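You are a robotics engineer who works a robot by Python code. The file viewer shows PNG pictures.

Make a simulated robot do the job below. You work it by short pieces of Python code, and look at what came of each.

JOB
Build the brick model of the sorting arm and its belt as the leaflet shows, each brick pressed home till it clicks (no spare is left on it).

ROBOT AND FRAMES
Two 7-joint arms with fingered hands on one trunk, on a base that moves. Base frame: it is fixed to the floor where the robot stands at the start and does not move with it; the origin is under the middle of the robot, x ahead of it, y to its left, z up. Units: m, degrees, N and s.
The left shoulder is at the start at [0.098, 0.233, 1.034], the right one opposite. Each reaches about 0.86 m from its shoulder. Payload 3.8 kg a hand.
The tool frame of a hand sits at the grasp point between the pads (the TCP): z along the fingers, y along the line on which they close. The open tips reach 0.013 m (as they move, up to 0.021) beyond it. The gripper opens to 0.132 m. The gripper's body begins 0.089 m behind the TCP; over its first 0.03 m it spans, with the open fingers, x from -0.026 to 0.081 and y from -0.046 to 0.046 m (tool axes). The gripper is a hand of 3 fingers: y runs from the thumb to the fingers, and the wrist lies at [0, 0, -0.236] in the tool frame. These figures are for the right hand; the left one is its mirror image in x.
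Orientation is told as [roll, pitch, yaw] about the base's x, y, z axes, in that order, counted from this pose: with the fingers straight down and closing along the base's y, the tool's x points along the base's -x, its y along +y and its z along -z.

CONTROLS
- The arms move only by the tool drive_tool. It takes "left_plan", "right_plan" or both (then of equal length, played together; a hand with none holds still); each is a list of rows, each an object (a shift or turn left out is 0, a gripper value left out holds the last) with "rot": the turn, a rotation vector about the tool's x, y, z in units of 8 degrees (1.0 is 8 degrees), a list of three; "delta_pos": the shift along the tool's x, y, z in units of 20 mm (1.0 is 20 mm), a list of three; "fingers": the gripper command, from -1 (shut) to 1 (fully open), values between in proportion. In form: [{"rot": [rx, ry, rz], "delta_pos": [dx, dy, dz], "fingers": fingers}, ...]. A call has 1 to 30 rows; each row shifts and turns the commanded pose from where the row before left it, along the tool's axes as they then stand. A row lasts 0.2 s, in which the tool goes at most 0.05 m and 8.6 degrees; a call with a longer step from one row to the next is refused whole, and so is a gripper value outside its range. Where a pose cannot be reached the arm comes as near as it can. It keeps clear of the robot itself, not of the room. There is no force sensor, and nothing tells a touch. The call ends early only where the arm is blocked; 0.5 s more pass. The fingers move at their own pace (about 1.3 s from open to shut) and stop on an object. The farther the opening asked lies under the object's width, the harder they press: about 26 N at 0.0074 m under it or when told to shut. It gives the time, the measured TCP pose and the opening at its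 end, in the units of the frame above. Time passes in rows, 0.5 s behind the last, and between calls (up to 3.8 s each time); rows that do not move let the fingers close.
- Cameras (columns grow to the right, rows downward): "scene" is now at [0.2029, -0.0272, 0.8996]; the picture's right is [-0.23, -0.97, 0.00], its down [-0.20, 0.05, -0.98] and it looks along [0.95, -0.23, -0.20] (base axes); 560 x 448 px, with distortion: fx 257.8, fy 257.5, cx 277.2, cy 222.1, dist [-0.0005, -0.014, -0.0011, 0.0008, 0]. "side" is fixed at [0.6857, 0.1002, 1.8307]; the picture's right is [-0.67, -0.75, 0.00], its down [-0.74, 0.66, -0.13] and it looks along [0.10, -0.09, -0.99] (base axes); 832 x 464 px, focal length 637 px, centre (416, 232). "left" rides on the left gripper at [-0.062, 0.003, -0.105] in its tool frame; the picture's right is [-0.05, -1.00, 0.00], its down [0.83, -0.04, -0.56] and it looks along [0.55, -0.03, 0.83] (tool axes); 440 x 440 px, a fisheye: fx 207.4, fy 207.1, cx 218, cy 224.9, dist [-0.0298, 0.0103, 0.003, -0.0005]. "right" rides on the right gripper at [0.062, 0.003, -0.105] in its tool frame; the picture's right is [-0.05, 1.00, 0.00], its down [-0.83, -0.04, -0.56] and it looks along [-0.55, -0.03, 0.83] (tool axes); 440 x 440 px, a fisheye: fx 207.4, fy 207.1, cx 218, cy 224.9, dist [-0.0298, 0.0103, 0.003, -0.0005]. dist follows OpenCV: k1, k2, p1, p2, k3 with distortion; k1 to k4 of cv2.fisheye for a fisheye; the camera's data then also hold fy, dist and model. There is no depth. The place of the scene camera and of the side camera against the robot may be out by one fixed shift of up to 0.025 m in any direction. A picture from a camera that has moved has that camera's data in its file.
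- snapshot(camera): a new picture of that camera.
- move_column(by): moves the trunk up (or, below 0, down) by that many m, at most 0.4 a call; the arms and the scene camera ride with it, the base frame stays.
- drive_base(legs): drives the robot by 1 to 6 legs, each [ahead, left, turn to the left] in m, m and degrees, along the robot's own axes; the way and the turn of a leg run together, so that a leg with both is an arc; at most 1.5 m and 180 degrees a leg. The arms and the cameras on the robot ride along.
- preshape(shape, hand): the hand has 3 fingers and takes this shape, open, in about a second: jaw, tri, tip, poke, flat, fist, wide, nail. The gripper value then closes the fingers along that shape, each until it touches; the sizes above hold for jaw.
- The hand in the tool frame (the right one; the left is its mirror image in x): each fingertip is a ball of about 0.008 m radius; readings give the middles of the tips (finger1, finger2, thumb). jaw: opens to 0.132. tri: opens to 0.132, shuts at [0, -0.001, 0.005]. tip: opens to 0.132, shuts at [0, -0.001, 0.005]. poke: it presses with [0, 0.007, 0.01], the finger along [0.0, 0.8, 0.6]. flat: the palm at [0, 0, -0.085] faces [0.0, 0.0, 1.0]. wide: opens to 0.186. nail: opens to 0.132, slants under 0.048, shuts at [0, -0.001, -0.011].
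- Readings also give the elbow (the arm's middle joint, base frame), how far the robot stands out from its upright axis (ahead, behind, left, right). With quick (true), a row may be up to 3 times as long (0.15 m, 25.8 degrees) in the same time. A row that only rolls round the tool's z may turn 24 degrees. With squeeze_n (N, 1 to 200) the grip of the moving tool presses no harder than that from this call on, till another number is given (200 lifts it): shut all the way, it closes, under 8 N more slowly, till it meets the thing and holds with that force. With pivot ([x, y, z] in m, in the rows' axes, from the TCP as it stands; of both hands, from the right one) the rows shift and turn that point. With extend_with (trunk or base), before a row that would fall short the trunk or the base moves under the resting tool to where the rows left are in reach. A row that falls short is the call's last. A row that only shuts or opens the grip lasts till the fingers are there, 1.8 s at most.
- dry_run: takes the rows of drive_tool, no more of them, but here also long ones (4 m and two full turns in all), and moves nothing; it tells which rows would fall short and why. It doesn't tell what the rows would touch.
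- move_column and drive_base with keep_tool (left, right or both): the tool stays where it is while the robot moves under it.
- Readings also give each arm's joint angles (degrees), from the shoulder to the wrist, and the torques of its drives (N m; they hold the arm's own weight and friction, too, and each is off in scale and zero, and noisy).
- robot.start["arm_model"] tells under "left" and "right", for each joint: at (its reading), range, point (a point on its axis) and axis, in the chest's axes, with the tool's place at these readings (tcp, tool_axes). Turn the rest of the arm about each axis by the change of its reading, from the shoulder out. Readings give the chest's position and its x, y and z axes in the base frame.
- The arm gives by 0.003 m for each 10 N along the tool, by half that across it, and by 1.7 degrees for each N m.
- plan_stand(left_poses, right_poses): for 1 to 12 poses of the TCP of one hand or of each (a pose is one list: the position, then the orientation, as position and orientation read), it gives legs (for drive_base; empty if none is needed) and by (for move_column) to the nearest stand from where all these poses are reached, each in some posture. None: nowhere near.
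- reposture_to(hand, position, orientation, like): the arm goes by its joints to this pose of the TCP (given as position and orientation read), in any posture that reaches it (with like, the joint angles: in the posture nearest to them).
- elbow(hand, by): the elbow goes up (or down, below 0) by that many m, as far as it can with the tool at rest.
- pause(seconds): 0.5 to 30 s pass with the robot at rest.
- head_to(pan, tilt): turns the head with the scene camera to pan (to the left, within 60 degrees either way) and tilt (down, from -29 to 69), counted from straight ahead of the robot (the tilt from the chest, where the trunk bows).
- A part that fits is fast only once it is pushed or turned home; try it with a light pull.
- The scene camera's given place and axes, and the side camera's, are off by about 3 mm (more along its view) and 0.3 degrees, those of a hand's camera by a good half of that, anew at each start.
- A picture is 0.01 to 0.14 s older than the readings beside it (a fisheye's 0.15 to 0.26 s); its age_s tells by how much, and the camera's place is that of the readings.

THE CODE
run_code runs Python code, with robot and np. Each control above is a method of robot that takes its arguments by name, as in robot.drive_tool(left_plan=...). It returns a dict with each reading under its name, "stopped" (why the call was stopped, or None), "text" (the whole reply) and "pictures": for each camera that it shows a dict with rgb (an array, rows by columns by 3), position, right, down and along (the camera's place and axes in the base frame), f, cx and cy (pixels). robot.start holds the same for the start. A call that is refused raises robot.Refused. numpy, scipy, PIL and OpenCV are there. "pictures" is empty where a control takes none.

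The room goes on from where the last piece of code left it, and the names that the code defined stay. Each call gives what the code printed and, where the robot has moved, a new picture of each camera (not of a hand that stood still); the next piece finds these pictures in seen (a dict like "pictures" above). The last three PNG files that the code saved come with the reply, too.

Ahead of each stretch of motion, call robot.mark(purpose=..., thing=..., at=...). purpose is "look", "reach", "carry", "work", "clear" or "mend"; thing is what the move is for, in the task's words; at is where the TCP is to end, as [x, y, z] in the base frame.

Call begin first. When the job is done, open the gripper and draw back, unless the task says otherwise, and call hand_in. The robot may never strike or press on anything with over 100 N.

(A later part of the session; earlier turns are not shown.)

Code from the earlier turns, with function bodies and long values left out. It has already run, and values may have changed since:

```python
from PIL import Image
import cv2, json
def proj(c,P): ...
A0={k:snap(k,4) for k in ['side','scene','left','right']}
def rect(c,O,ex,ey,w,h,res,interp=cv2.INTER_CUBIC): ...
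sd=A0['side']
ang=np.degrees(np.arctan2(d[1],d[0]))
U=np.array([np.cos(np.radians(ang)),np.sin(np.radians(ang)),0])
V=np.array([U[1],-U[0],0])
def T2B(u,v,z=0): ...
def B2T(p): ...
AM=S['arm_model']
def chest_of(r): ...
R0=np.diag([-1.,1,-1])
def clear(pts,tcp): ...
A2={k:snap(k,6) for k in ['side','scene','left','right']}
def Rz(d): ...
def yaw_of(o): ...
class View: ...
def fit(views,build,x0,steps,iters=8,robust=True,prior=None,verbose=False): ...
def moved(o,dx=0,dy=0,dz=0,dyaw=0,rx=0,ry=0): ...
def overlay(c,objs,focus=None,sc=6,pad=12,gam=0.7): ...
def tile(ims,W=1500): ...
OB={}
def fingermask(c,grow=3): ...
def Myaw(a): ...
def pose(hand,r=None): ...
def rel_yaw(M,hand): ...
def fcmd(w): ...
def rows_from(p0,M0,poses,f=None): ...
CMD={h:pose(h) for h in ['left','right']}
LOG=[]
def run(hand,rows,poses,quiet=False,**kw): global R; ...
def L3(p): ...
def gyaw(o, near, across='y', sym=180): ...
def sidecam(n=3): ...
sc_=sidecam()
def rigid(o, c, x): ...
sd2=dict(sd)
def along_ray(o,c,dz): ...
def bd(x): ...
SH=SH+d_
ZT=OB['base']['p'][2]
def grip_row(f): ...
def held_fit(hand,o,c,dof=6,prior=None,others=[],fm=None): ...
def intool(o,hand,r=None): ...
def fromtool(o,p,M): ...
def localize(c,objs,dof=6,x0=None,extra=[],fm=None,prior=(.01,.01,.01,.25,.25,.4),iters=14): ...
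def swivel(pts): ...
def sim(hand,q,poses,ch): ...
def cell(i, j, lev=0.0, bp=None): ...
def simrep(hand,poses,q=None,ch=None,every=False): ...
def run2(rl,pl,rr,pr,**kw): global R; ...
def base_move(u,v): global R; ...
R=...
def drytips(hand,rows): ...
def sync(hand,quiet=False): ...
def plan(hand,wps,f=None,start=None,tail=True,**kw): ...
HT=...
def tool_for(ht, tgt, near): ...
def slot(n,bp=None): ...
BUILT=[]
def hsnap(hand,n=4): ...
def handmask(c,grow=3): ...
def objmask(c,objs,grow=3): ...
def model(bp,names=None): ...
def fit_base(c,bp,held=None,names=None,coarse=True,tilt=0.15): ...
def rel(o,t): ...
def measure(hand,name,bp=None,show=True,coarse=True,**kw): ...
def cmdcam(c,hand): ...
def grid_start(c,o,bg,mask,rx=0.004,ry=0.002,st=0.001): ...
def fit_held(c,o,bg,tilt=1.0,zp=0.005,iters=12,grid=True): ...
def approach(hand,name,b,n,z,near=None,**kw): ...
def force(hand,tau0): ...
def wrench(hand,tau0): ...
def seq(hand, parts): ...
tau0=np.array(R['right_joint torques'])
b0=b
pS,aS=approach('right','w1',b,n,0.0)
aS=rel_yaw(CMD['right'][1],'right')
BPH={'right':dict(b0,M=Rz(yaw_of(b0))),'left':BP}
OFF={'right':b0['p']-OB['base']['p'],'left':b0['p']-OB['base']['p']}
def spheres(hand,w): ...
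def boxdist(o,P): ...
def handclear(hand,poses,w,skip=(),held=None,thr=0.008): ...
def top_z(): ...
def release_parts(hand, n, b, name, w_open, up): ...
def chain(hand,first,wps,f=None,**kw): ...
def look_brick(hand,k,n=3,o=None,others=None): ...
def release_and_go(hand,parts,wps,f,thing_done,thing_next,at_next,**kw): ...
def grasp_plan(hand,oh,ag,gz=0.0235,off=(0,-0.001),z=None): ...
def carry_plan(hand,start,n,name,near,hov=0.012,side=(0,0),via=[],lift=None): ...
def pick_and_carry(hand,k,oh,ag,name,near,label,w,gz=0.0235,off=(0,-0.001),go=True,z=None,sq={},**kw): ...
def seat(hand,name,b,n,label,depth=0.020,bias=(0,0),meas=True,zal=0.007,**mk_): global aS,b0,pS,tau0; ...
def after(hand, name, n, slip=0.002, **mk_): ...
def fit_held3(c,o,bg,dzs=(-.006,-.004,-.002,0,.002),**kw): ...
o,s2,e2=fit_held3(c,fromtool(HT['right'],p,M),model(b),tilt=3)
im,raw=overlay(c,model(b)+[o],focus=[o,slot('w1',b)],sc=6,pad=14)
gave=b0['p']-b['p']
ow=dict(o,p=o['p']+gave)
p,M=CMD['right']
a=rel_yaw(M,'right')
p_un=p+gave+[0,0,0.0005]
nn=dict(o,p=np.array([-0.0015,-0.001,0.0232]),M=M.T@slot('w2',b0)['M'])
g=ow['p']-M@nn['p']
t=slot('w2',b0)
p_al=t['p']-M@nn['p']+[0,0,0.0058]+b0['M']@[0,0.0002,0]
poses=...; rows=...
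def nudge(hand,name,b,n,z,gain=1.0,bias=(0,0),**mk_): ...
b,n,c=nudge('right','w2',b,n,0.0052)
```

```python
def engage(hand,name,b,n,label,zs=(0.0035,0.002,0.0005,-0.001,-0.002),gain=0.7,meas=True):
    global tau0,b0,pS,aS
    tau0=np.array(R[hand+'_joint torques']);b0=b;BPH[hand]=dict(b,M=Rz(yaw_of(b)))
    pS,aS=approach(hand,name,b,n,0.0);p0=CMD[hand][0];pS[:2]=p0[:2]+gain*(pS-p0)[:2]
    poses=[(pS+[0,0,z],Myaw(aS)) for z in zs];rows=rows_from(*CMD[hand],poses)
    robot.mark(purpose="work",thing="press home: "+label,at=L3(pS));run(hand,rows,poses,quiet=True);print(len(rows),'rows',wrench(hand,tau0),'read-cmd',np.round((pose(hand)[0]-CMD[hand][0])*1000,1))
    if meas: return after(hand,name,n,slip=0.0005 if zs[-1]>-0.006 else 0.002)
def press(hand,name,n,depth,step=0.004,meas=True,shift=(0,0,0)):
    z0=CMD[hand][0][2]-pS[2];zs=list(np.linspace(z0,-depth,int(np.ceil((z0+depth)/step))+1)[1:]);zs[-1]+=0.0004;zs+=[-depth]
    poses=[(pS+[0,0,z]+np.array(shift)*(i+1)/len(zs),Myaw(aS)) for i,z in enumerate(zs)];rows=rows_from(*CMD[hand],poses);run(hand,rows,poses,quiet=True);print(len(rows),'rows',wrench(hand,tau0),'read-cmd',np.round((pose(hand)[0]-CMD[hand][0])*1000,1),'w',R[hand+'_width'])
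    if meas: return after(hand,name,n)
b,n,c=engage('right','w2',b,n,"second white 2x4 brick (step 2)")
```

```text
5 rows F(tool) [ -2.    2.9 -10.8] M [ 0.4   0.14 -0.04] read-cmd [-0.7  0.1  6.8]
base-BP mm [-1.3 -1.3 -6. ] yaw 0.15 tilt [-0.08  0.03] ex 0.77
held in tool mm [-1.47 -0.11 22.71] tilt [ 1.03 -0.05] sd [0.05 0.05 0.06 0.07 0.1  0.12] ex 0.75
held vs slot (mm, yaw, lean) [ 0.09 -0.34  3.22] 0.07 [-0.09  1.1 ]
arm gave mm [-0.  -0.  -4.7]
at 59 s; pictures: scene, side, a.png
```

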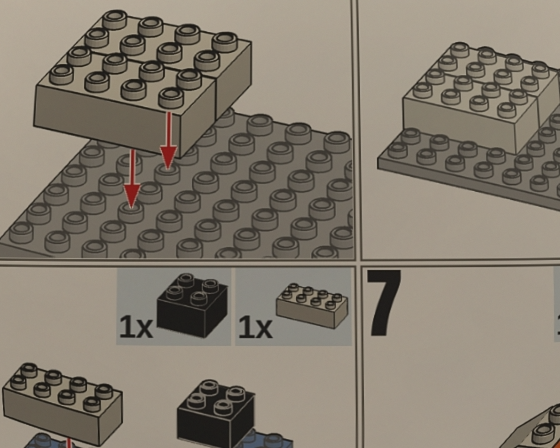

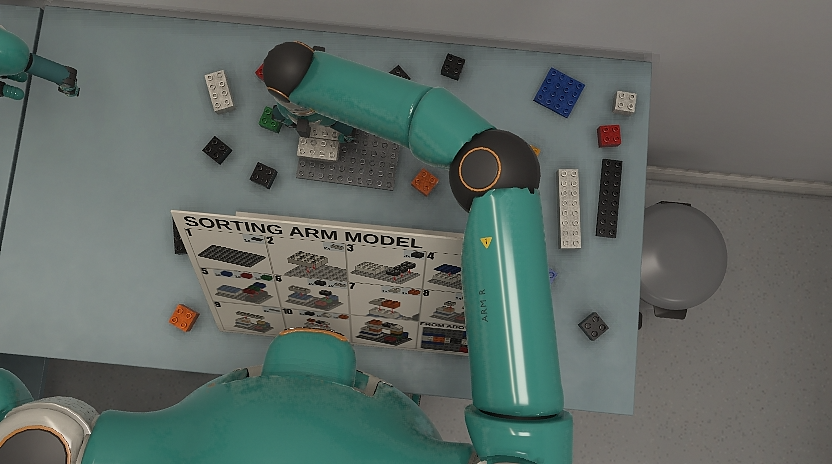

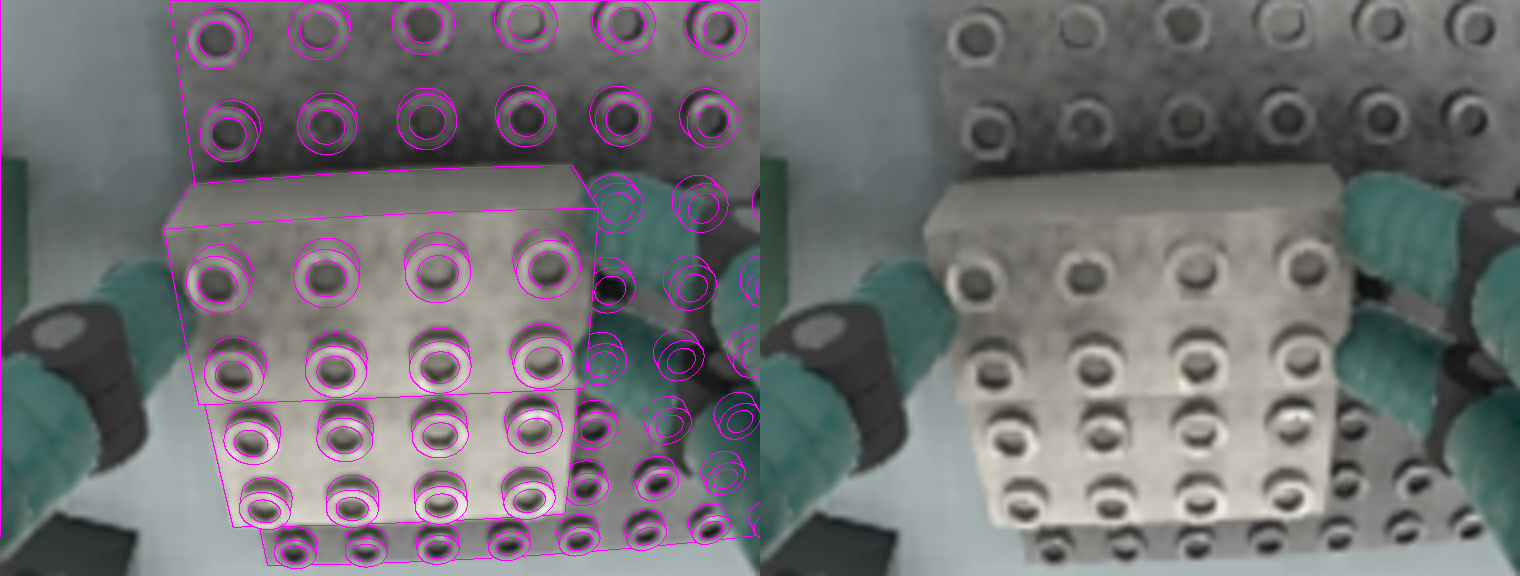

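```python
b,n,c=press('right','w2',n,0.019)
```

```text
6 rows F(tool) [ -4.5   6.3 -33.7] M [ 0.51  0.19 -0.  ] read-cmd [ 2.2  1.7 17. ] w 0.0582
base-BP mm [ -2.7  -2.2 -16.5] yaw 0.19 tilt [ 0.06 -0.24] ex 0.77
held in tool mm [-1.93  1.29 20.08] tilt [0.94 0.43] sd [0.04 0.04 0.04 0.06 0.08 0.08] ex 0.7
held vs slot (mm, yaw, lean) [-0.11 -0.61 -0.62] -0.1 [0.33 0.72]
arm gave mm [ -1.4  -0.9 -15.2]
at 61 s; pictures: scene, right, side, a.png
```

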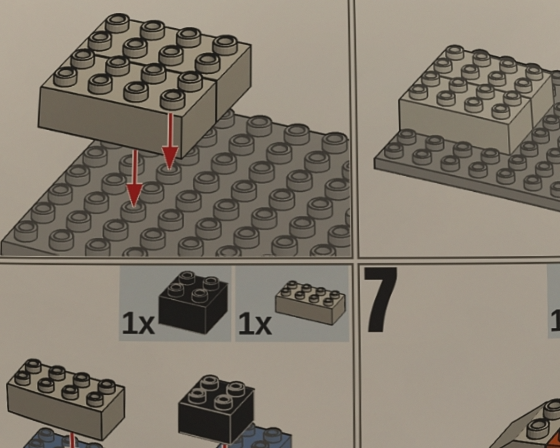

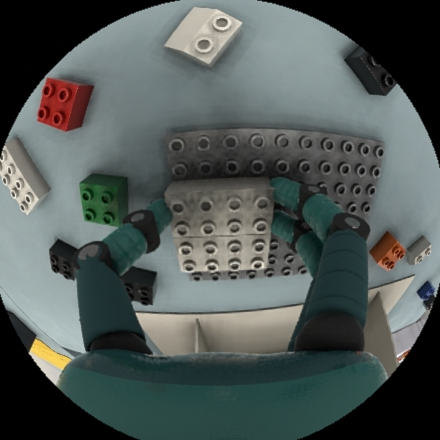

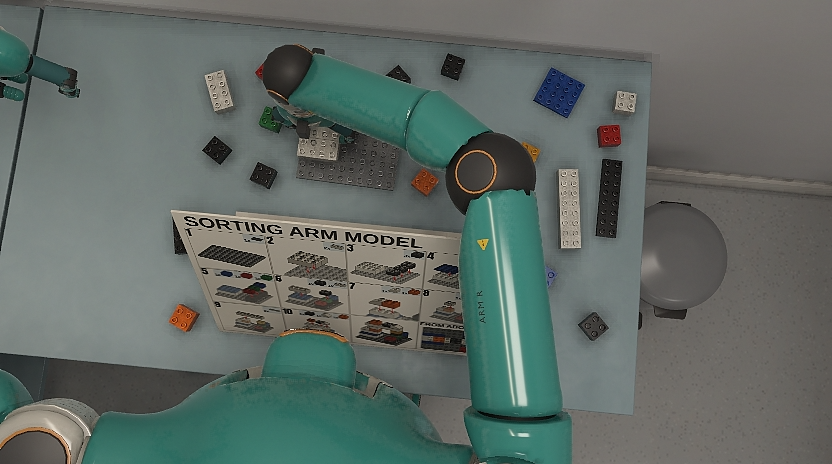

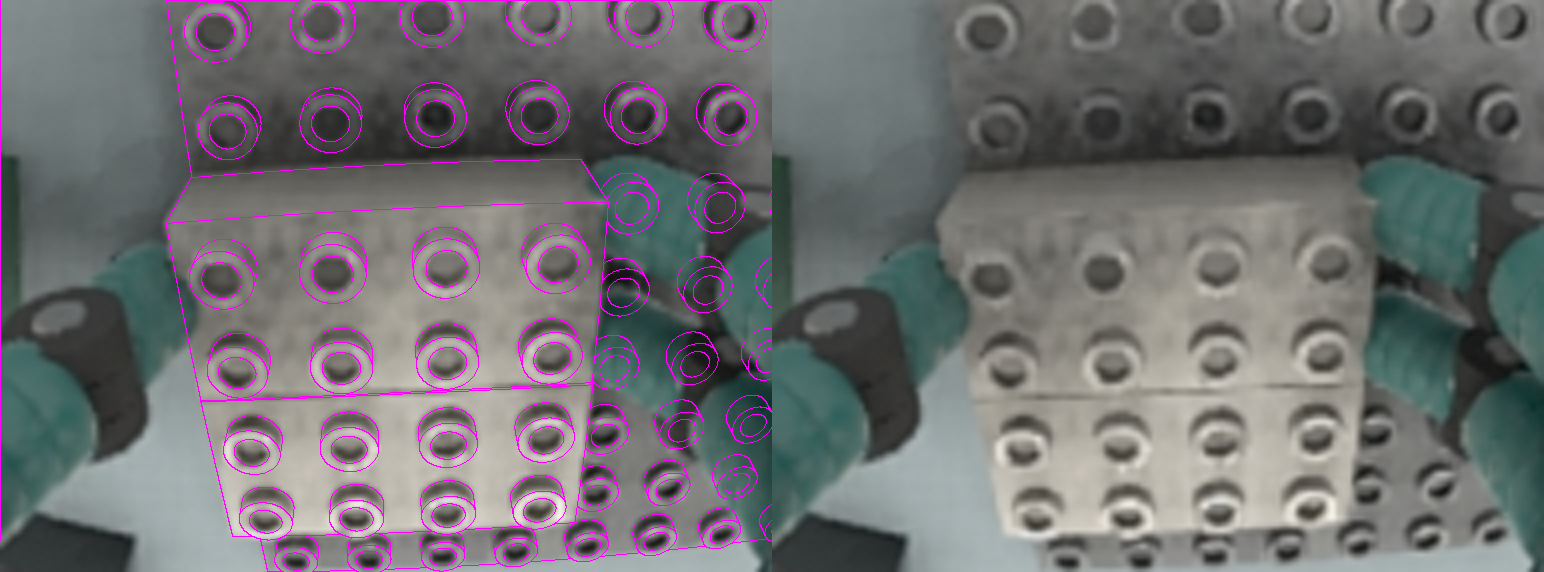

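```python
BUILT.append('w2');BP=BPH['right'];nlast=n
def rectv(c,v,u0,u1,z0,z1,res=0.001): return rect(c,T2B(u1,v,z1),-U,np.array([0,0,-1.]),u1-u0,z1-z0,res)
ims=[]
for cc in (sd2,A0['right'],A2['right']):
    im=rect(cc,T2B(-0.35,0.72,0.0),-U,-V,0.25,0.25,0.0006);im=np.ascontiguousarray(np.clip(255*(im/200.)**0.8,0,255).astype(np.uint8))
    for v in np.arange(0.5,0.72,0.02):
        y=int((0.72-v)/0.0006);cv2.line(im,(0,y),(15,y),(255,0,0),1);cv2.putText(im,'%.2f'%v,(17,y+4),0,0.4,(255,0,0))
    ims.append(im);print(B2T(cc['position']))
Image.fromarray(tile(ims)).save('a.png')
```

```text
[0.3523 0.1227 1.8232]
[-0.085   0.1727  1.0903]
[0.1999 0.1175 1.211 ]
at 61 s; pictures: a.png
```

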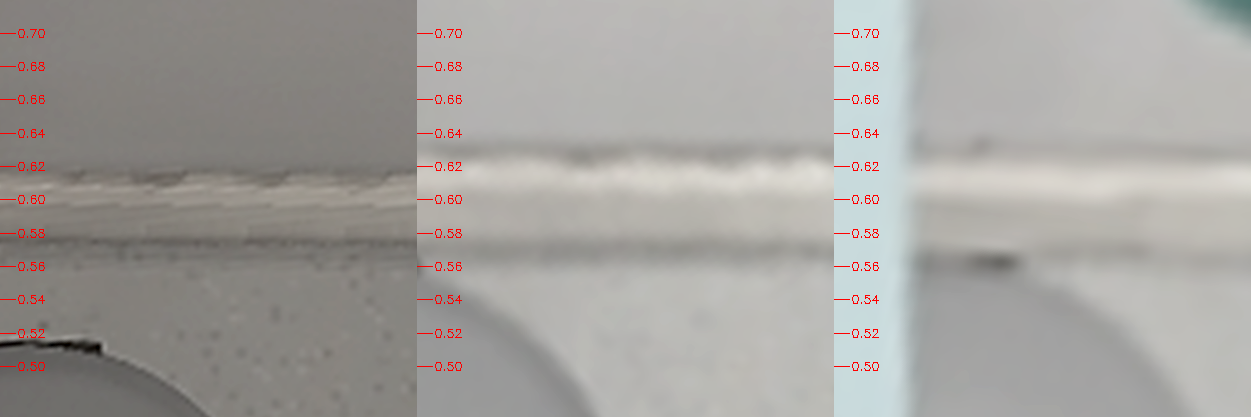

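```python
p,M=LOG[0][1];cc=dict(sc_);cc['position']=sd['position']+SH
im=cv2.resize(np.clip(255*(cc['rgb']/220.)**0.7,0,255).astype(np.uint8),None,fx=8,fy=8,interpolation=cv2.INTER_CUBIC)
for z,col in ((-0.12,(255,0,0)),(-0.17,(255,255,0)),(-0.236,(0,255,0))):
    t=np.linspace(0,2*np.pi,90)
    for u_ in proj(cc,np.c_[.046*np.cos(t),.046*np.sin(t),z+0*t]@M.T+p): cv2.circle(im,tuple(((u_+.5)*8).astype(int)),2,col,-1)
Image.fromarray(im[335*8:455*8,500*8:660*8]).save('a.png')
```

```text
at 61 s; pictures: a.png
```

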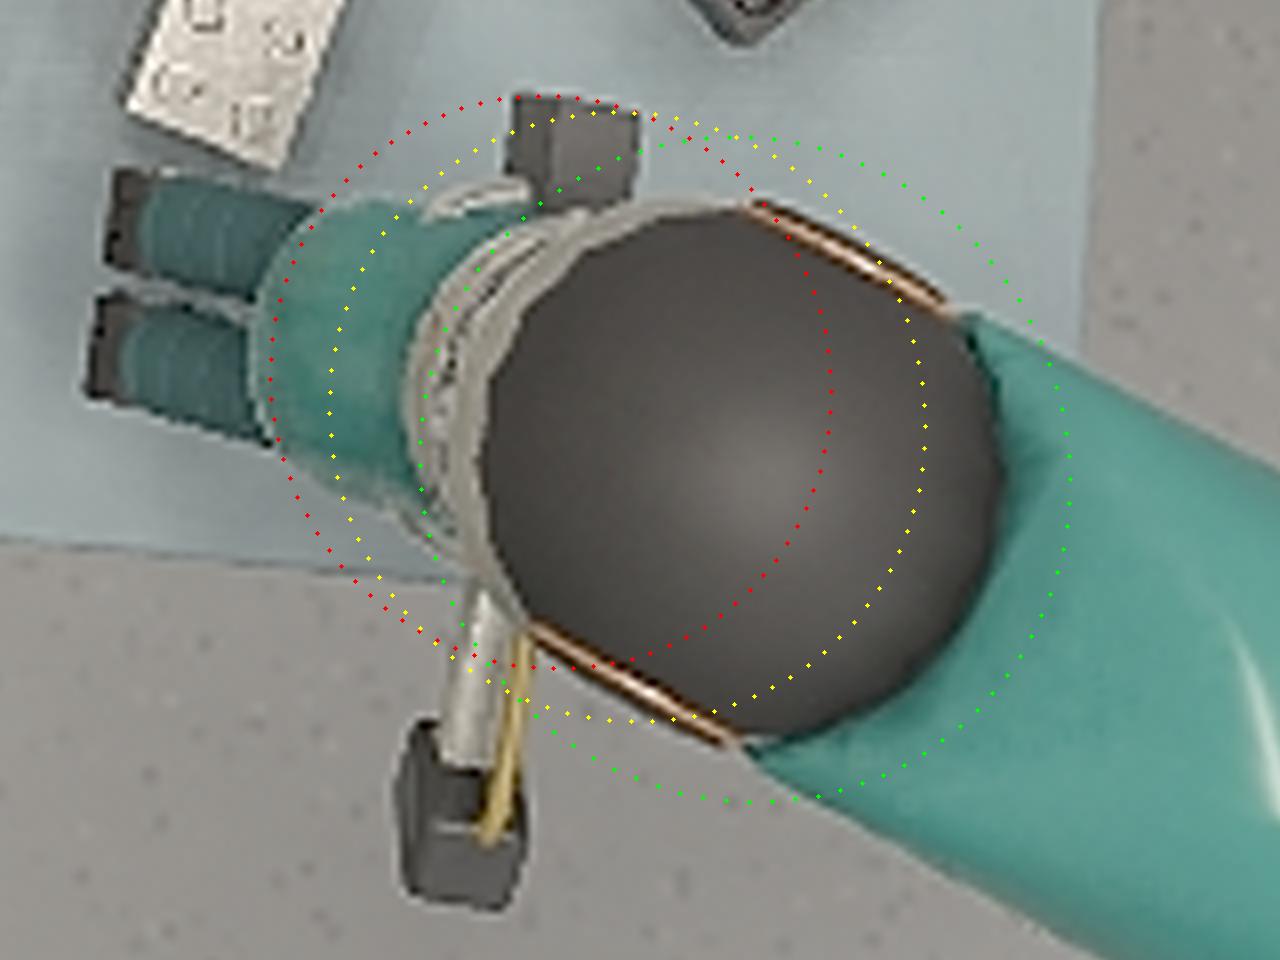

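```python
def q7at(hand,p,a,elz=1.2):
    q0=np.array(R[hand+'_joint angles'],float);AM[hand]['range'][6]=[-400,400];a0=rel_yaw(CMD[hand][1],hand);p0=CMD[hand][0]
    q=sim(hand,q0,[(p0+(p-p0)*t,Myaw(a0+(a-a0)*t)) for t in np.linspace(0,1,14)],chest_of(R))[-1];AM[hand]['range'][6]=[-172,172];return q[0],clear(q[2],p),q[1],q[2][3,2]
for k,a in [('k1',135.7),('k1',45.7),('k2',-15.7),('k4',-19.5),('k4',70.5),('kpl',-1.8),('bpl',-23.6),('blue',-28),('blue',62),('redB',9),('w22',-4),('w28',5.6),('yel',-22),('orA',-32),('k5',44)]:
    q,cl_,e,ez=q7at('right',OB[k]['p']+[0,0,.023],a);print(k,a,np.round(q),np.round(cl_*1000),round(e*1000,1),round(ez,3))
for k,a in [('f1',-2),('f2',-2),('f3',-2),('bp',-2),('kp',-2)]:
    q,cl_,e,ez=q7at('right',slot(k)['p']+[0,0,.023],a);print(k,a,np.round(q),np.round(cl_*1000),round(e*1000,1),round(ez,3))
```

```text
k1 135.7 [ 105.   24. -101.   47.  -70.   70.   -4.] [ 83. 100. 289.] 0.0 1.15
k1 45.7 [ 107.   23. -109.   47.  -63.   67.   85.] [ 93. 109. 289.] 0.0 1.162
k2 -15.7 [ 106.   29. -115.   42.  -55.   66.  133.] [ 93. 111. 319.] 0.0 1.162
k4 -19.5 [ 125.    3. -117.   69.  -55.   54.  185.] [145.  88. 107.] 0.0 1.22
k4 70.5 [ 118.    6. -107.   69.  -67.   61.   99.] [122.  88. 107.] 0.0 1.194
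kpl -1.8 [ 111.   85. -126.  101.  -77.   50.  120.] [257. 215. 219.] 0.0 1.243
bpl -23.6 [ 105.   51. -119.   56.  -55.   61.  129.] [159. 177. 307.] 0.0 1.189
blue -28 [ 114.   91. -130.  137. -106.   51.  186.] [268.  81.  81.] 0.0 1.25
blue 62 [ 112.   92. -128.  137. -106.   52.   96.] [268.  82.  81.] 0.0 1.245
redB 9 [ 105.   69. -119.   75.  -63.   56.   97.] [217. 228. 284.] 0.0 1.213
w22 -4 [  99.   59. -115.   48.  -55.   64.   95.] [176. 204. 344.] 0.0 1.173
w28 5.6 [ 114.   82. -127.  112.  -85.   49.  130.] [254. 150. 151.] 0.0 1.25
yel -22 [ 116.   62. -127.   96.  -70.   48.  155.] [212. 155. 185.] 0.0 1.25
orA -32 [ 125.   42. -129.  106.  -73.   40.  195.] [190. 107. 120.] 0.0 1.279
k5 44 [ 110.  118. -133.  141. -109.   55.   92.] [278. 180. 166.] 0.0 1.235
f1 -2 [ 124.   32. -122.   99.  -70.   45.  169.] [174. 110. 119.] 0.0 1.265
f2 -2 [ 121.   31. -121.   88.  -65.   49.  159.] [161. 137. 167.] 0.0 1.247
f3 -2 [ 117.   29. -119.   75.  -61.   55.  148.] [142. 147. 215.] 0.0 1.223
bp -2 [ 122.   18. -116.   73.  -58.   56.  158.] [153. 140. 171.] 0.0 1.235
kp -2 [ 123.   32. -120.   89.  -63.   51.  158.] [170. 145. 167.] 0.0 1.26
at 61 s; pictures: none, as the robot has not moved
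```

```python
def go_next(hand,n,name,w_held,k,ag,w_open,done,label,via=[],hov=0.05,look=True,go=True,zc=None):
    parts,p0,a0=release_parts(hand,n,None,name,w_held+0.014,0);o=moved(OB[k],*OFF[hand])
    zc=zc or max(top_z()+0.03,p0[2]+0.03);pe=o['p']+[0,0,hov]
    wps=[(np.r_[p0[:2],zc],a0)]+[(np.r_[v[:2],zc],a0+(ag-a0)*(i+1)/(len(via)+1)) for i,v in enumerate(via)]+[(np.r_[pe[:2],max(pe[2]+0.015,zc-0.01)],ag),(pe,ag)]
    rows,poses,pm=chain(hand,parts,wps,f=fcmd(w_open),rad=0.022);q,cl_=simrep(hand,poses);c1=handclear(hand,pm,max(w_open,w_held+0.014))
    if not go or cl_[:2].min()<0.078 or min(c1.values())<0.0005: print('NOT RUN');return None,None
    release_and_go(hand,parts,wps,fcmd(w_open),done,label,o['p']+[0,0,0.023],rad=0.022)
    if look: return look_brick(hand,k)
ag=gyaw(OB['k1'],140,'y',90);print(ag)
oh,c=go_next('right',n,'w2',0.064,'k1',ag,0.046,"second white 2x4 brick (step 2)","first black 2x2 brick (step 3)")
```

```text
135.74664461994618
right 14 rows; min clear [ 95. 109. 188.] end [ 99. 117. 288.] max e 0.0 end elbow [0.2439 0.276  1.1697] swivel 27 q [ 107.   26. -101.   51.  -69.   71.   -3.] margin [ 58.  41.  46.  49.  88.  43. 152.]
  hand clear mm: {'w2': np.float64(6.8), 'wall': np.float64(12.7)}
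right T [0.4187 0.5044 0.8485] yaw 136.2 err mm [ 1.   0.3 -0. ] rot err [-0.   -0.1  -0.46] w 0.0454 stopped None
  q [107.3, 27.0, -100.2, 51.7, -70.2, 71.7, -2.4] elbow [0.2381 0.2771 1.1685] clear [0.099 0.117 0.287] chest [0.6144, 0.3395, 1.1506] t 65.8
  tips [[0.0117, 0.031, 0.0045], [-0.012, 0.03, 0.0056], [-0.0003, -0.031, 0.0044]] tau [18.45, 5.29, 3.11, -1.36, -0.09, 0.15, 0.09]
k1 seen-expected mm [-0.1  0.7 -0.1] dyaw -0.59 ex [0.53] z 0.7984
at 66 s; pictures: scene, right, side, a.png
```

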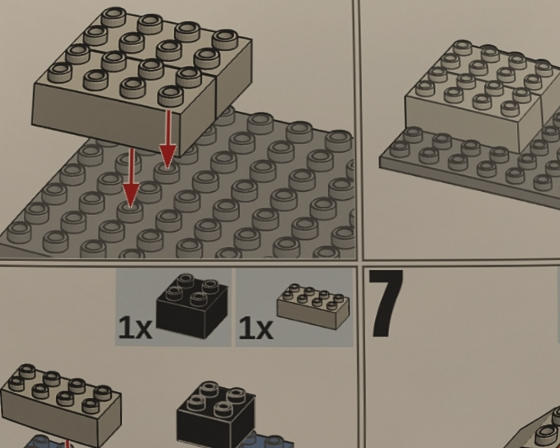

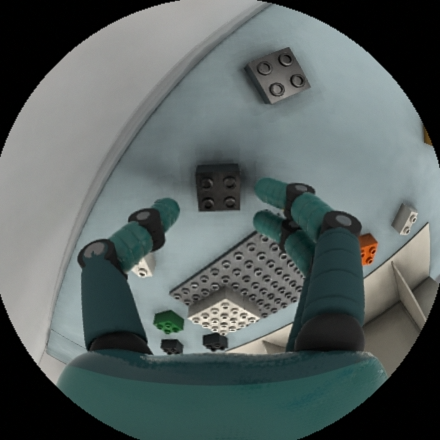

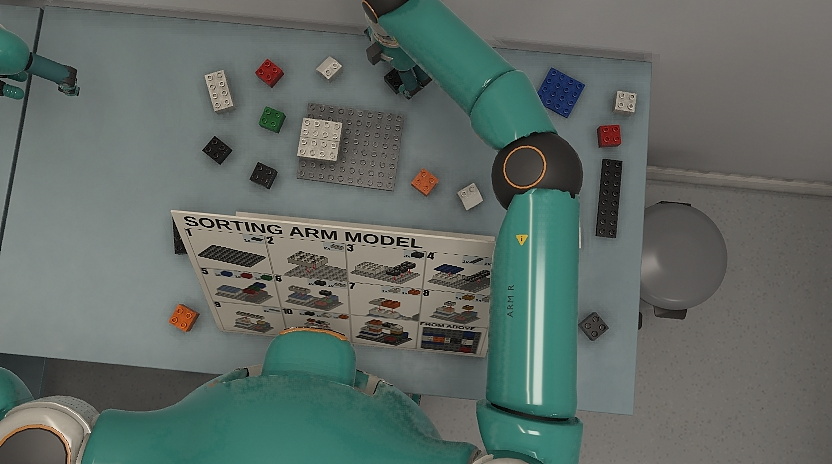

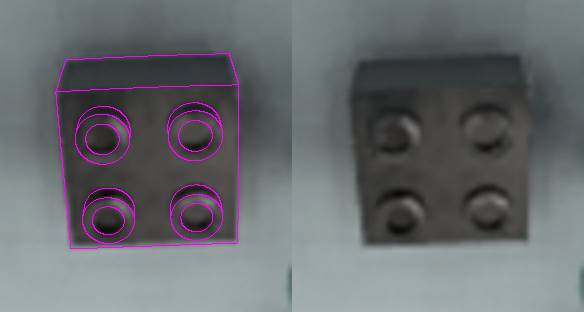

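```python
if pick_and_carry('right','k1',oh,gyaw(oh,135,'y',90),'f1',88,"first black 2x2 brick (step 3)",0.032,hov=0.0075,z=ZT):
    b,n,c=measure('right','f1',BPH['right'])
```

```text
hand clear mm: {'wall': np.float64(13.3)}
right 17 rows; min clear [ 85. 103. 118.] end [154. 110. 118.] max e 0.0 end elbow [0.1994 0.2673 1.2357] swivel 34 q [ 117.   37. -111.  101.  -79.   55.   83.] margin [50. 48. 36. 42. 85. 43. 89.]
  hand clear mm: {'base': np.float64(3.5), 'wall': np.float64(14.5)}
width 0.0276
right T [0.4402 0.3354 0.8354] yaw 88.1 err mm [1.2 0.2 1.6] rot err [-0.3   0.   -0.33] w 0.0276 stopped None
  q [119.3, 36.7, -113.1, 100.8, -76.9, 53.6, 82.3] elbow [0.2039 0.267  1.2459] clear [0.16  0.112 0.119] chest [0.6153, 0.3394, 1.1505] t 71.0
  tips [[0.0124, 0.0208, 0.005], [-0.0123, 0.0211, 0.0049], [-0.0001, -0.0217, 0.0028]] tau [15.35, 3.68, 3.62, -1.14, -0.2, 0.09, 0.15]
base-BP mm [-0.7 -0.9 -1.2] yaw -0.44 tilt [-0.31  0.11] ex 0.8
held in tool mm [-0.75 -1.11 24.16] tilt [-0.5   1.51] sd [0.11 0.1  0.15 0.17 0.29 0.19] ex 0.56
held vs slot (mm, yaw, lean) [-1.57  0.34  7.76] 0.24 [-0.66 -1.23]
at 71 s; pictures: scene, right, side, a.png
```

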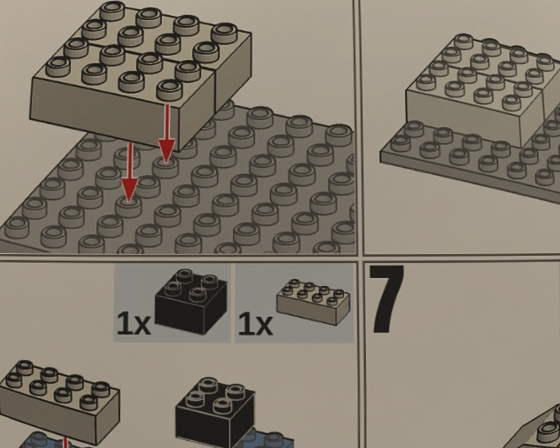

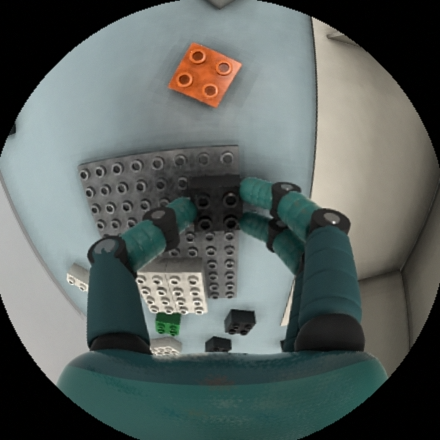

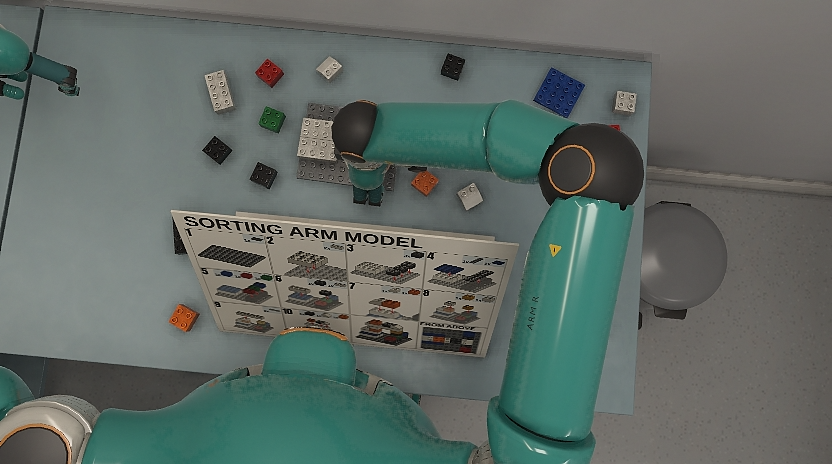

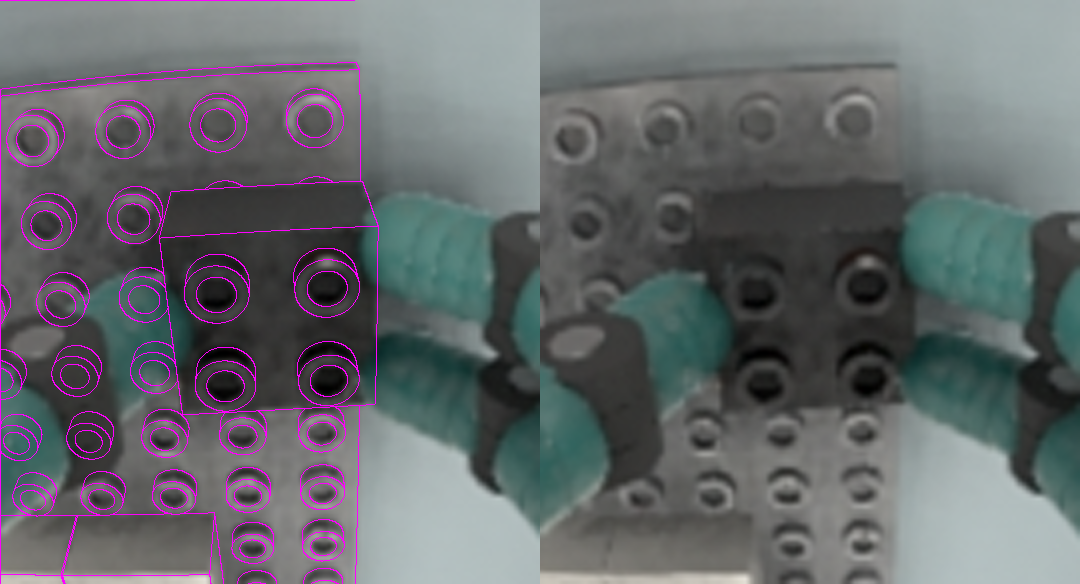

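```python
p,M=CMD['right'];o=fromtool(n,p,M);m=handmask(c,2);bg=model(b)
for gam in (1,1.6,2.2,3):
  for tl_ in (1.0,0.3):
    o0=dict(o,M=Rz(yaw_of(o))) if tl_<1 else o
    v=View(c,[o0],mask=m,gamma=gam);x,s_,ex=fit([v],lambda x:[moved(o0,*x)]+bg,[0]*6,[.0003,.0003,.0003,.6,.6,.6],iters=12,prior=[.005,.005,.005,3,tl_,tl_]);o1=moved(o0,*x)
    print(gam,tl_,np.round(M.T@(o1['p']-p)*1000,2),rel(o1,slot('f1',b)),ex)
```

```text
1 1.0 [-0.76 -1.31 24.03] (array([-1.59,  0.54,  7.89]), np.float64(0.06), array([-0.36, -1.8 ])) [0.62]
1 0.3 [-0.67 -0.73 23.75] (array([-1.49, -0.04,  8.17]), np.float64(0.52), array([-0.19, -0.24])) [0.62]
1.6 1.0 [-0.73 -1.28 24.1 ] (array([-1.56,  0.51,  7.82]), np.float64(0.14), array([-0.64, -1.7 ])) [0.54]
1.6 0.3 [-0.73 -0.81 23.99] (array([-1.55,  0.03,  7.94]), np.float64(0.56), array([-0.43, -0.36])) [0.55]
2.2 1.0 [-0.74 -1.36 24.37] (array([-1.57,  0.59,  7.55]), np.float64(-0.06), array([-1.06, -1.94])) [0.48]
2.2 0.3 [-0.63 -0.78 23.9 ] (array([-1.45,  0.  ,  8.02]), np.float64(0.7), array([-0.48, -0.2 ])) [0.49]
3 1.0 [ 0.29 -1.   22.94] (array([-0.53,  0.24,  8.98]), np.float64(-0.11), array([-1.41, -1.15])) [0.41]
3 0.3 [ 1.1  -2.01 21.46] (array([ 0.27,  1.27, 10.46]), np.float64(1.91), array([-0.28,  0.58])) [0.46]
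at 71 s; pictures: none, as the robot has not moved
```

```python
View.__init__.__defaults__=(3,7,0.7,2.2,None,1.2)
fit_held.__defaults__=(0.6,0.005,12,True)
_measure=measure
def measure(hand,name,*a,**k):
    h=HT[hand];HT[hand]=dict(h,M=R0.T@Rz(np.degrees(np.arctan2((R0@h['M'])[1,0],(R0@h['M'])[0,0]))))   # start each fit level
    return _measure(hand,name,*a,**k)
b,n,c=nudge('right','f1',b,n,0.0054)
```

```text
step [ 1.55 -0.31 -2.36] 3 rows
base-BP mm [-1.4 -0.8 -0.1] yaw -0.48 tilt [-0.4   0.27] ex 0.79
held in tool mm [-0.97 -1.15 24.39] tilt [-0.21  1.67] sd [0.09 0.08 0.13 0.13 0.22 0.14] ex 0.66
held vs slot (mm, yaw, lean) [-0.57  0.64  4.09] 0.0 [-0.33 -1.2 ]
at 72 s; pictures: scene, side, a.png
```

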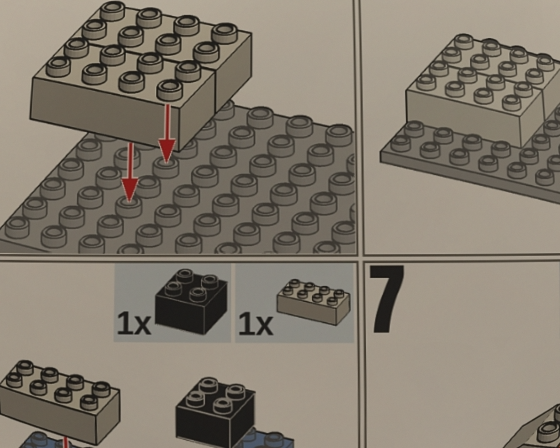

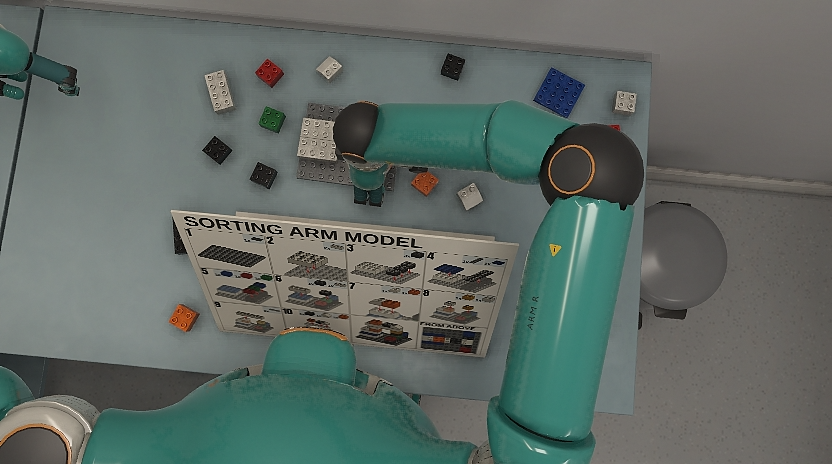

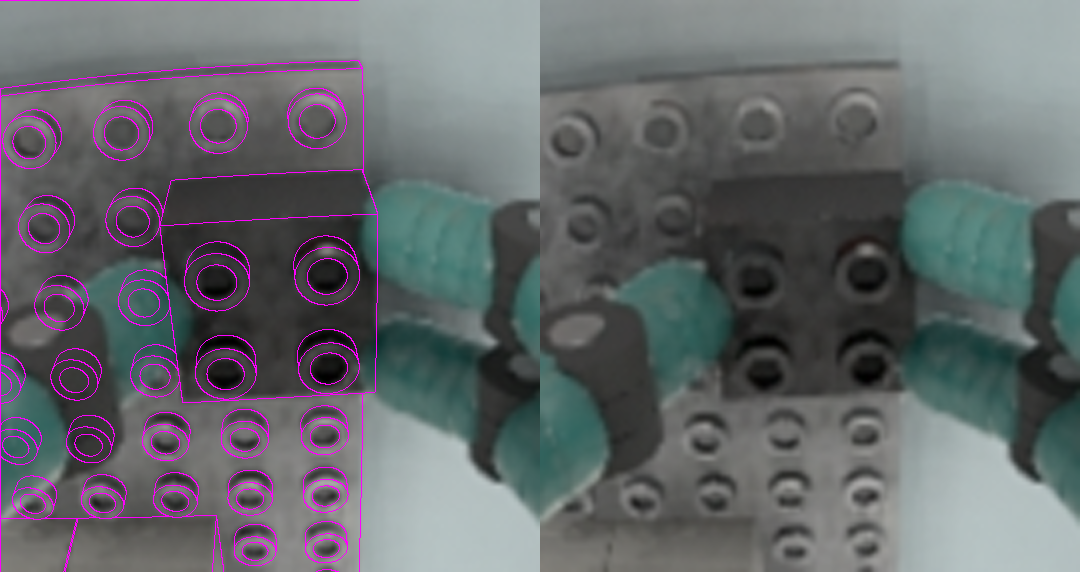

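```python
b,n,c=engage('right','f1',b,n,"first black 2x2 brick (step 3)",zs=(0.0043,0.0035,0.002,0.0005,-0.0005),gain=0.8)
```

```text
5 rows F(tool) [ 1.3  0.7 -7.1] M [-0.11 -0.17 -0.03] read-cmd [0.9 0.1 3.8]
base-BP mm [-1.5 -0.8 -3.2] yaw -0.46 tilt [-0.25  0.29] ex 0.8
held in tool mm [-1.01 -0.91 24.23] tilt [-0.13  1.18] sd [0.09 0.09 0.13 0.15 0.24 0.14] ex 0.69
held vs slot (mm, yaw, lean) [-0.26 -0.09  2.63] 0.06 [-0.13 -0.8 ]
arm gave mm [-0.1 -0.  -3.1]
at 73 s; pictures: scene, side, a.png
```

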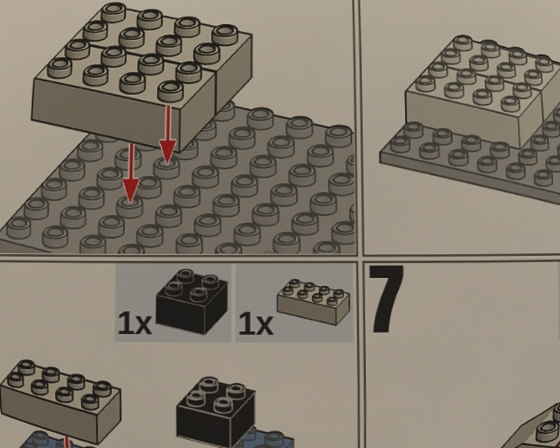

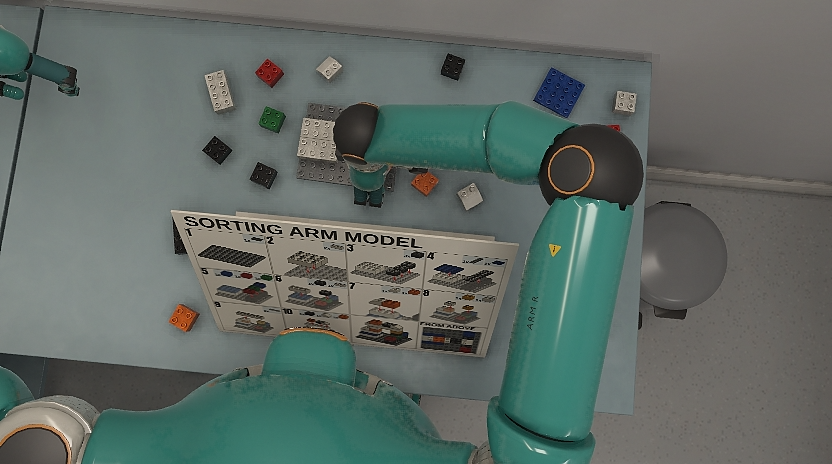

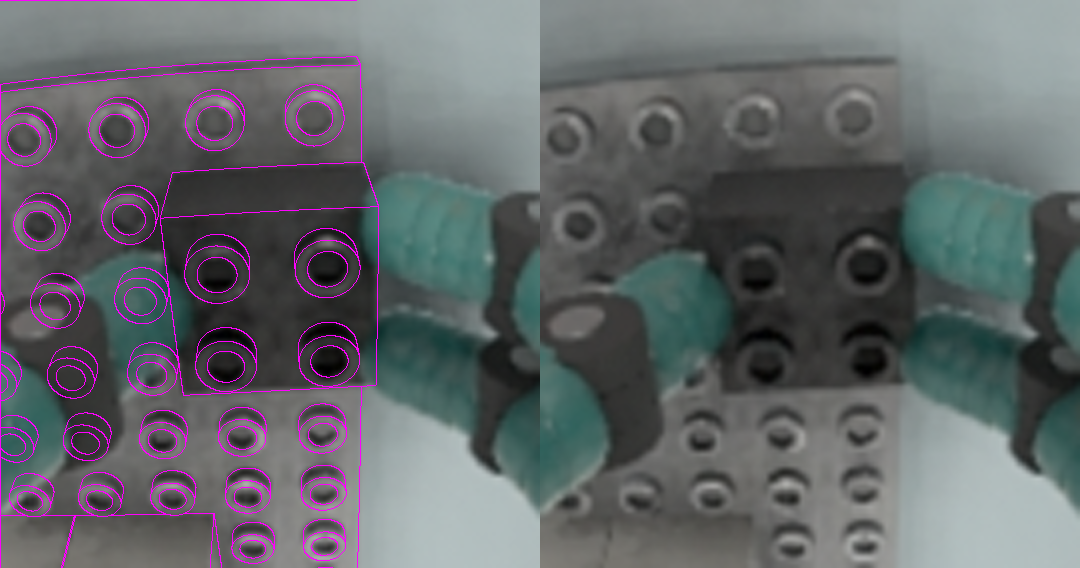

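```python
b,n,c=press('right','f1',n,0.0135)
```

```text
5 rows F(tool) [  4.9   0.4 -27.9] M [-0.27 -0.45  0.01] read-cmd [ 1.4 -1.4 13. ] w 0.0289
base-BP mm [ -1.9  -0.8 -11.6] yaw -0.36 tilt [-0.02  0.25] ex 0.8
held in tool mm [-0.55 -0.75 22.48] tilt [-0.48  0.03] sd [0.07 0.07 0.08 0.12 0.2  0.13] ex 0.73
held vs slot (mm, yaw, lean) [-0.19 -0.12 -0.53] 0.15 [-0.33  0.17]
arm gave mm [ -0.5  -0.  -11.5]
at 74 s; pictures: scene, right, side, a.png
```

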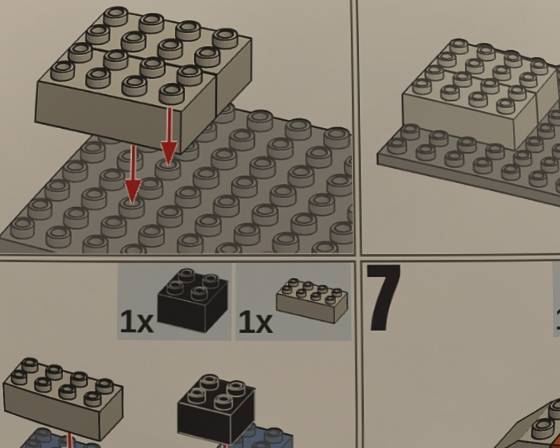

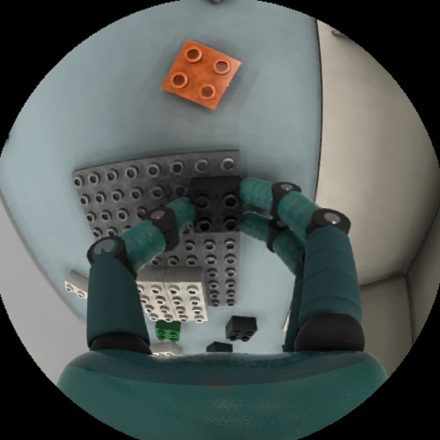

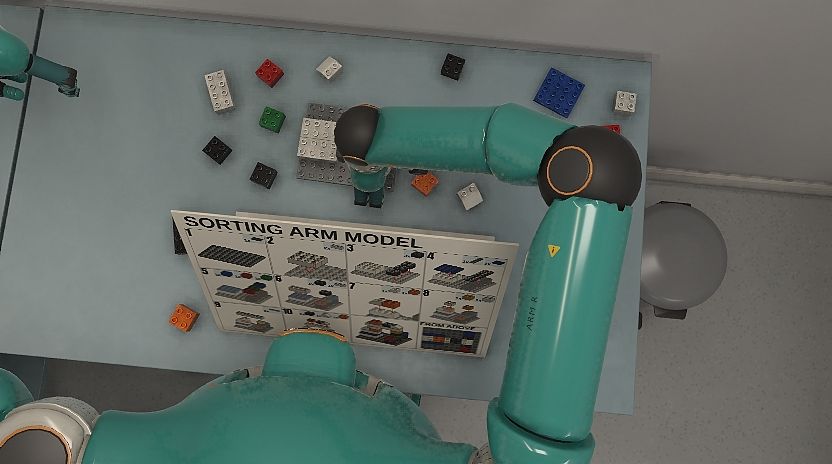

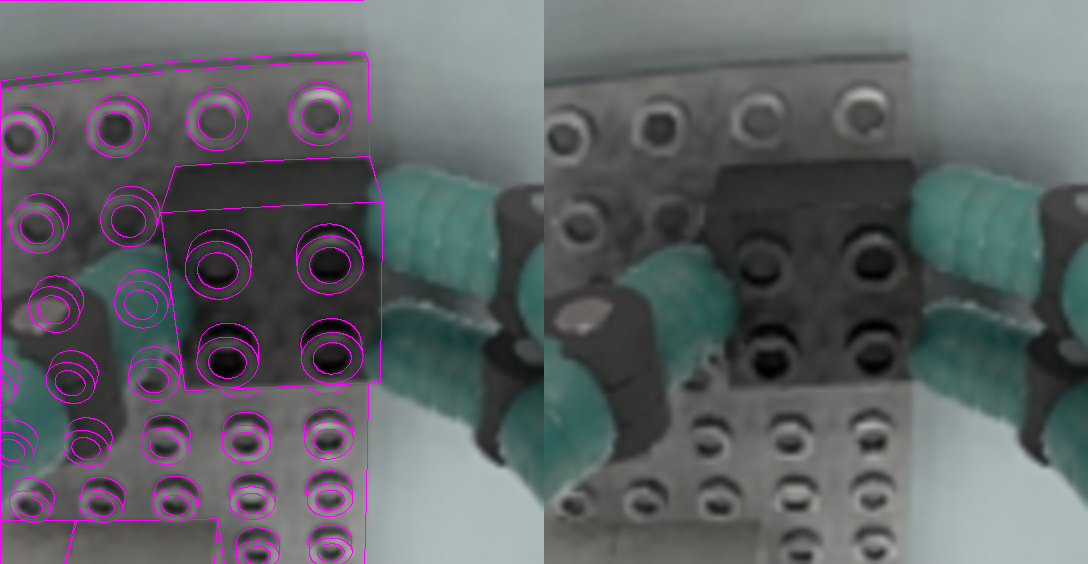

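```python
def done(hand,name):
    global BP
    BUILT.append(name);BP=BPH[hand]
done('right','f1')
ag=gyaw(OB['k2'],-15,'y',90);print(ag)
OB['k2']=moved(OB['k2'],*(-0.002*V))
oh,c=go_next('right',n,'f1',0.032,'k2',ag,0.046,"first black 2x2 brick (step 3)","second black 2x2 brick (step 3)",via=[T2B(0.39,0.39),T2B(0.35,0.45)])
```

```text
-15.664820489748337
right 21 rows; min clear [116. 106. 117.] end [116. 135. 316.] max e 0.0 end elbow [0.2158 0.2753 1.1889] swivel 43 q [ 111.   32. -118.   48.  -53.   66.  134.] margin [49. 55. 29. 43. 85. 48. 38.]
  hand clear mm: {'f1': np.float64(7.3), 'wall': np.float64(5.7)}
right T [0.3283 0.5324 0.8483] yaw -15.5 err mm [ 0.4  0.3 -0.2] rot err [-0.3   0.   -0.17] w 0.0468 stopped None
  q [111.2, 32.7, -116.9, 49.0, -53.6, 65.9, 134.7] elbow [0.2108 0.2775 1.1929] clear [0.118 0.137 0.315] chest [0.6158, 0.3401, 1.1498] t 79.2
  tips [[0.0123, 0.0309, 0.0053], [-0.0114, 0.0307, 0.0052], [-0.0002, -0.0324, 0.0045]] tau [19.27, 4.91, 2.12, -2.75, -0.2, -0.03, 0.17]
k2 seen-expected mm [ 0.8 -0.4 -3.1] dyaw -0.35 ex [0.74] z 0.7954
at 79 s; pictures: scene, right, side, a.png
```

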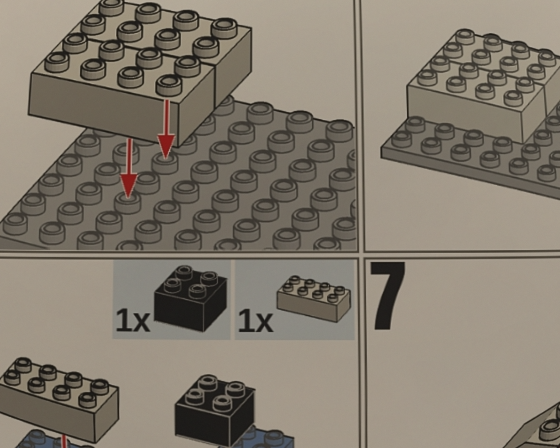

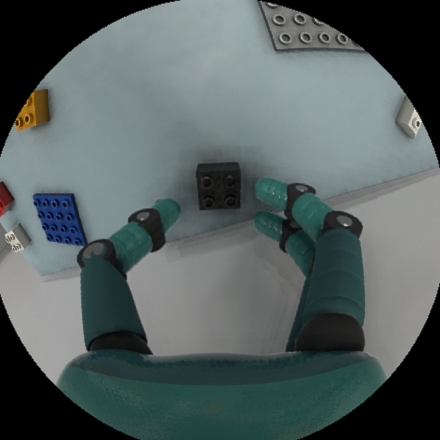

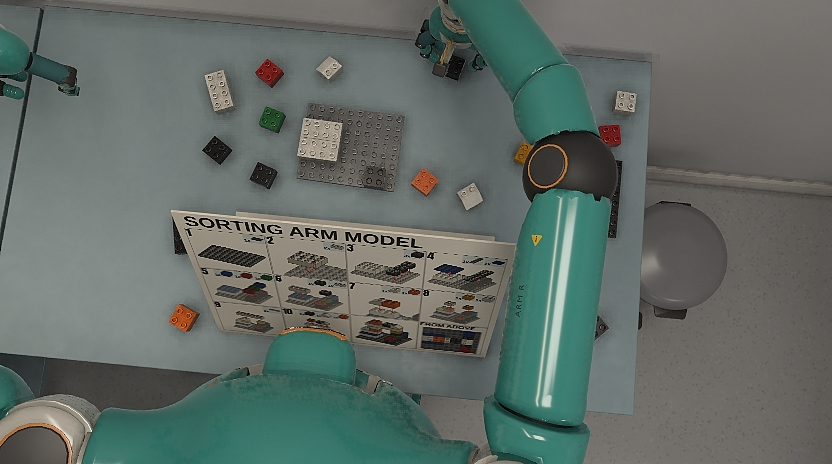

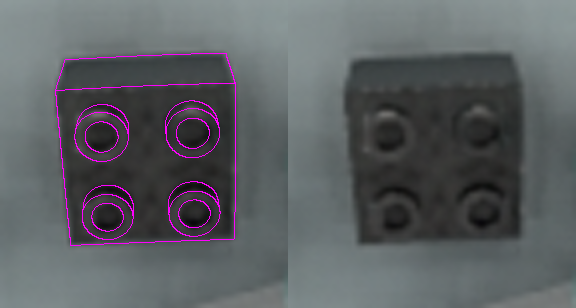

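```python
def side_base():
    s_=sidecam(2);b_=OB['base'];v=View(s_,model(b_),sig=0.5,mask=fingermask(s_,3))
    x,sd_,ex=fit([v],lambda x:model(moved(b_,x[0],x[1],0,x[2])),[0,0,0],[.0005,.0005,.4],iters=10);nb=moved(b_,x[0],x[1],0,x[2])
    print('side: base moved since last',np.round(x*[1e3,1e3,1],2),'T',B2T(nb['p']),'yaw',round(yaw_of(nb)-ang-180+360,2)%360,ex);return nb,x
nb,x=side_base();print(BP['p']-nb['p'],yaw_of(BP)-yaw_of(nb))
def on_table(oh,c,k=0.7): return along_ray(oh,c,k*(ZT-oh['p'][2]))
oh2=on_table(oh,c)
if pick_and_carry('right','k2',oh2,gyaw(oh,-15,'y',90),'f3',-2,"second black 2x2 brick (step 3)",0.032,hov=0.0075,z=ZT):
    b,n,c=measure('right','f3',BPH['right'])
```

```text
side: base moved since last [-3.45 -1.22 -0.71] T [0.4868 0.3852 0.7985] yaw 357.26 [0.44]
[-0.0023 -0.0021 -0.0015] 0.04213398841699245
  hand clear mm: {'wall': np.float64(5.5)}
right 15 rows; min clear [100. 119. 214.] end [147. 153. 215.] max e 0.0 end elbow [0.2393 0.2712 1.2308] swivel 44 q [ 119.   30. -119.   76.  -60.   55.  149.] margin [ 48.  53.  28.  44. 104.  48.  23.]
  hand clear mm: {'base': np.float64(3.5), 'wall': np.float64(5.5)}
width 0.0296
right T [0.4341 0.4317 0.8357] yaw -2.9 err mm [ 0.3 -0.9  2. ] rot err [0.   0.   0.19] w 0.0289 stopped None
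  q [119.5, 29.6, -120.0, 76.4, -59.0, 54.0, 149.1] elbow [0.2423 0.269  1.2338] clear [0.15  0.154 0.213] chest [0.6153, 0.3407, 1.1506] t 83.8
  tips [[0.0114, 0.0209, 0.0039], [-0.0121, 0.0211, 0.0049], [0.0001, -0.021, 0.0037]] tau [17.05, 4.42, 2.84, -2.11, -0.19, -0.01, 0.08]
base-BP mm [-1.5  0.1 -0.7] yaw 0.04 tilt [0.03 0.1 ] ex 0.76
held in tool mm [-1.07 -0.71 25.34] tilt [-0.63  0.72] sd [0.06 0.07 0.1  0.11 0.11 0.15] ex 0.76
held vs slot (mm, yaw, lean) [-1.32  2.15  5.5 ] -0.66 [-0.62  0.69]
at 84 s; pictures: scene, right, side, a.png
```

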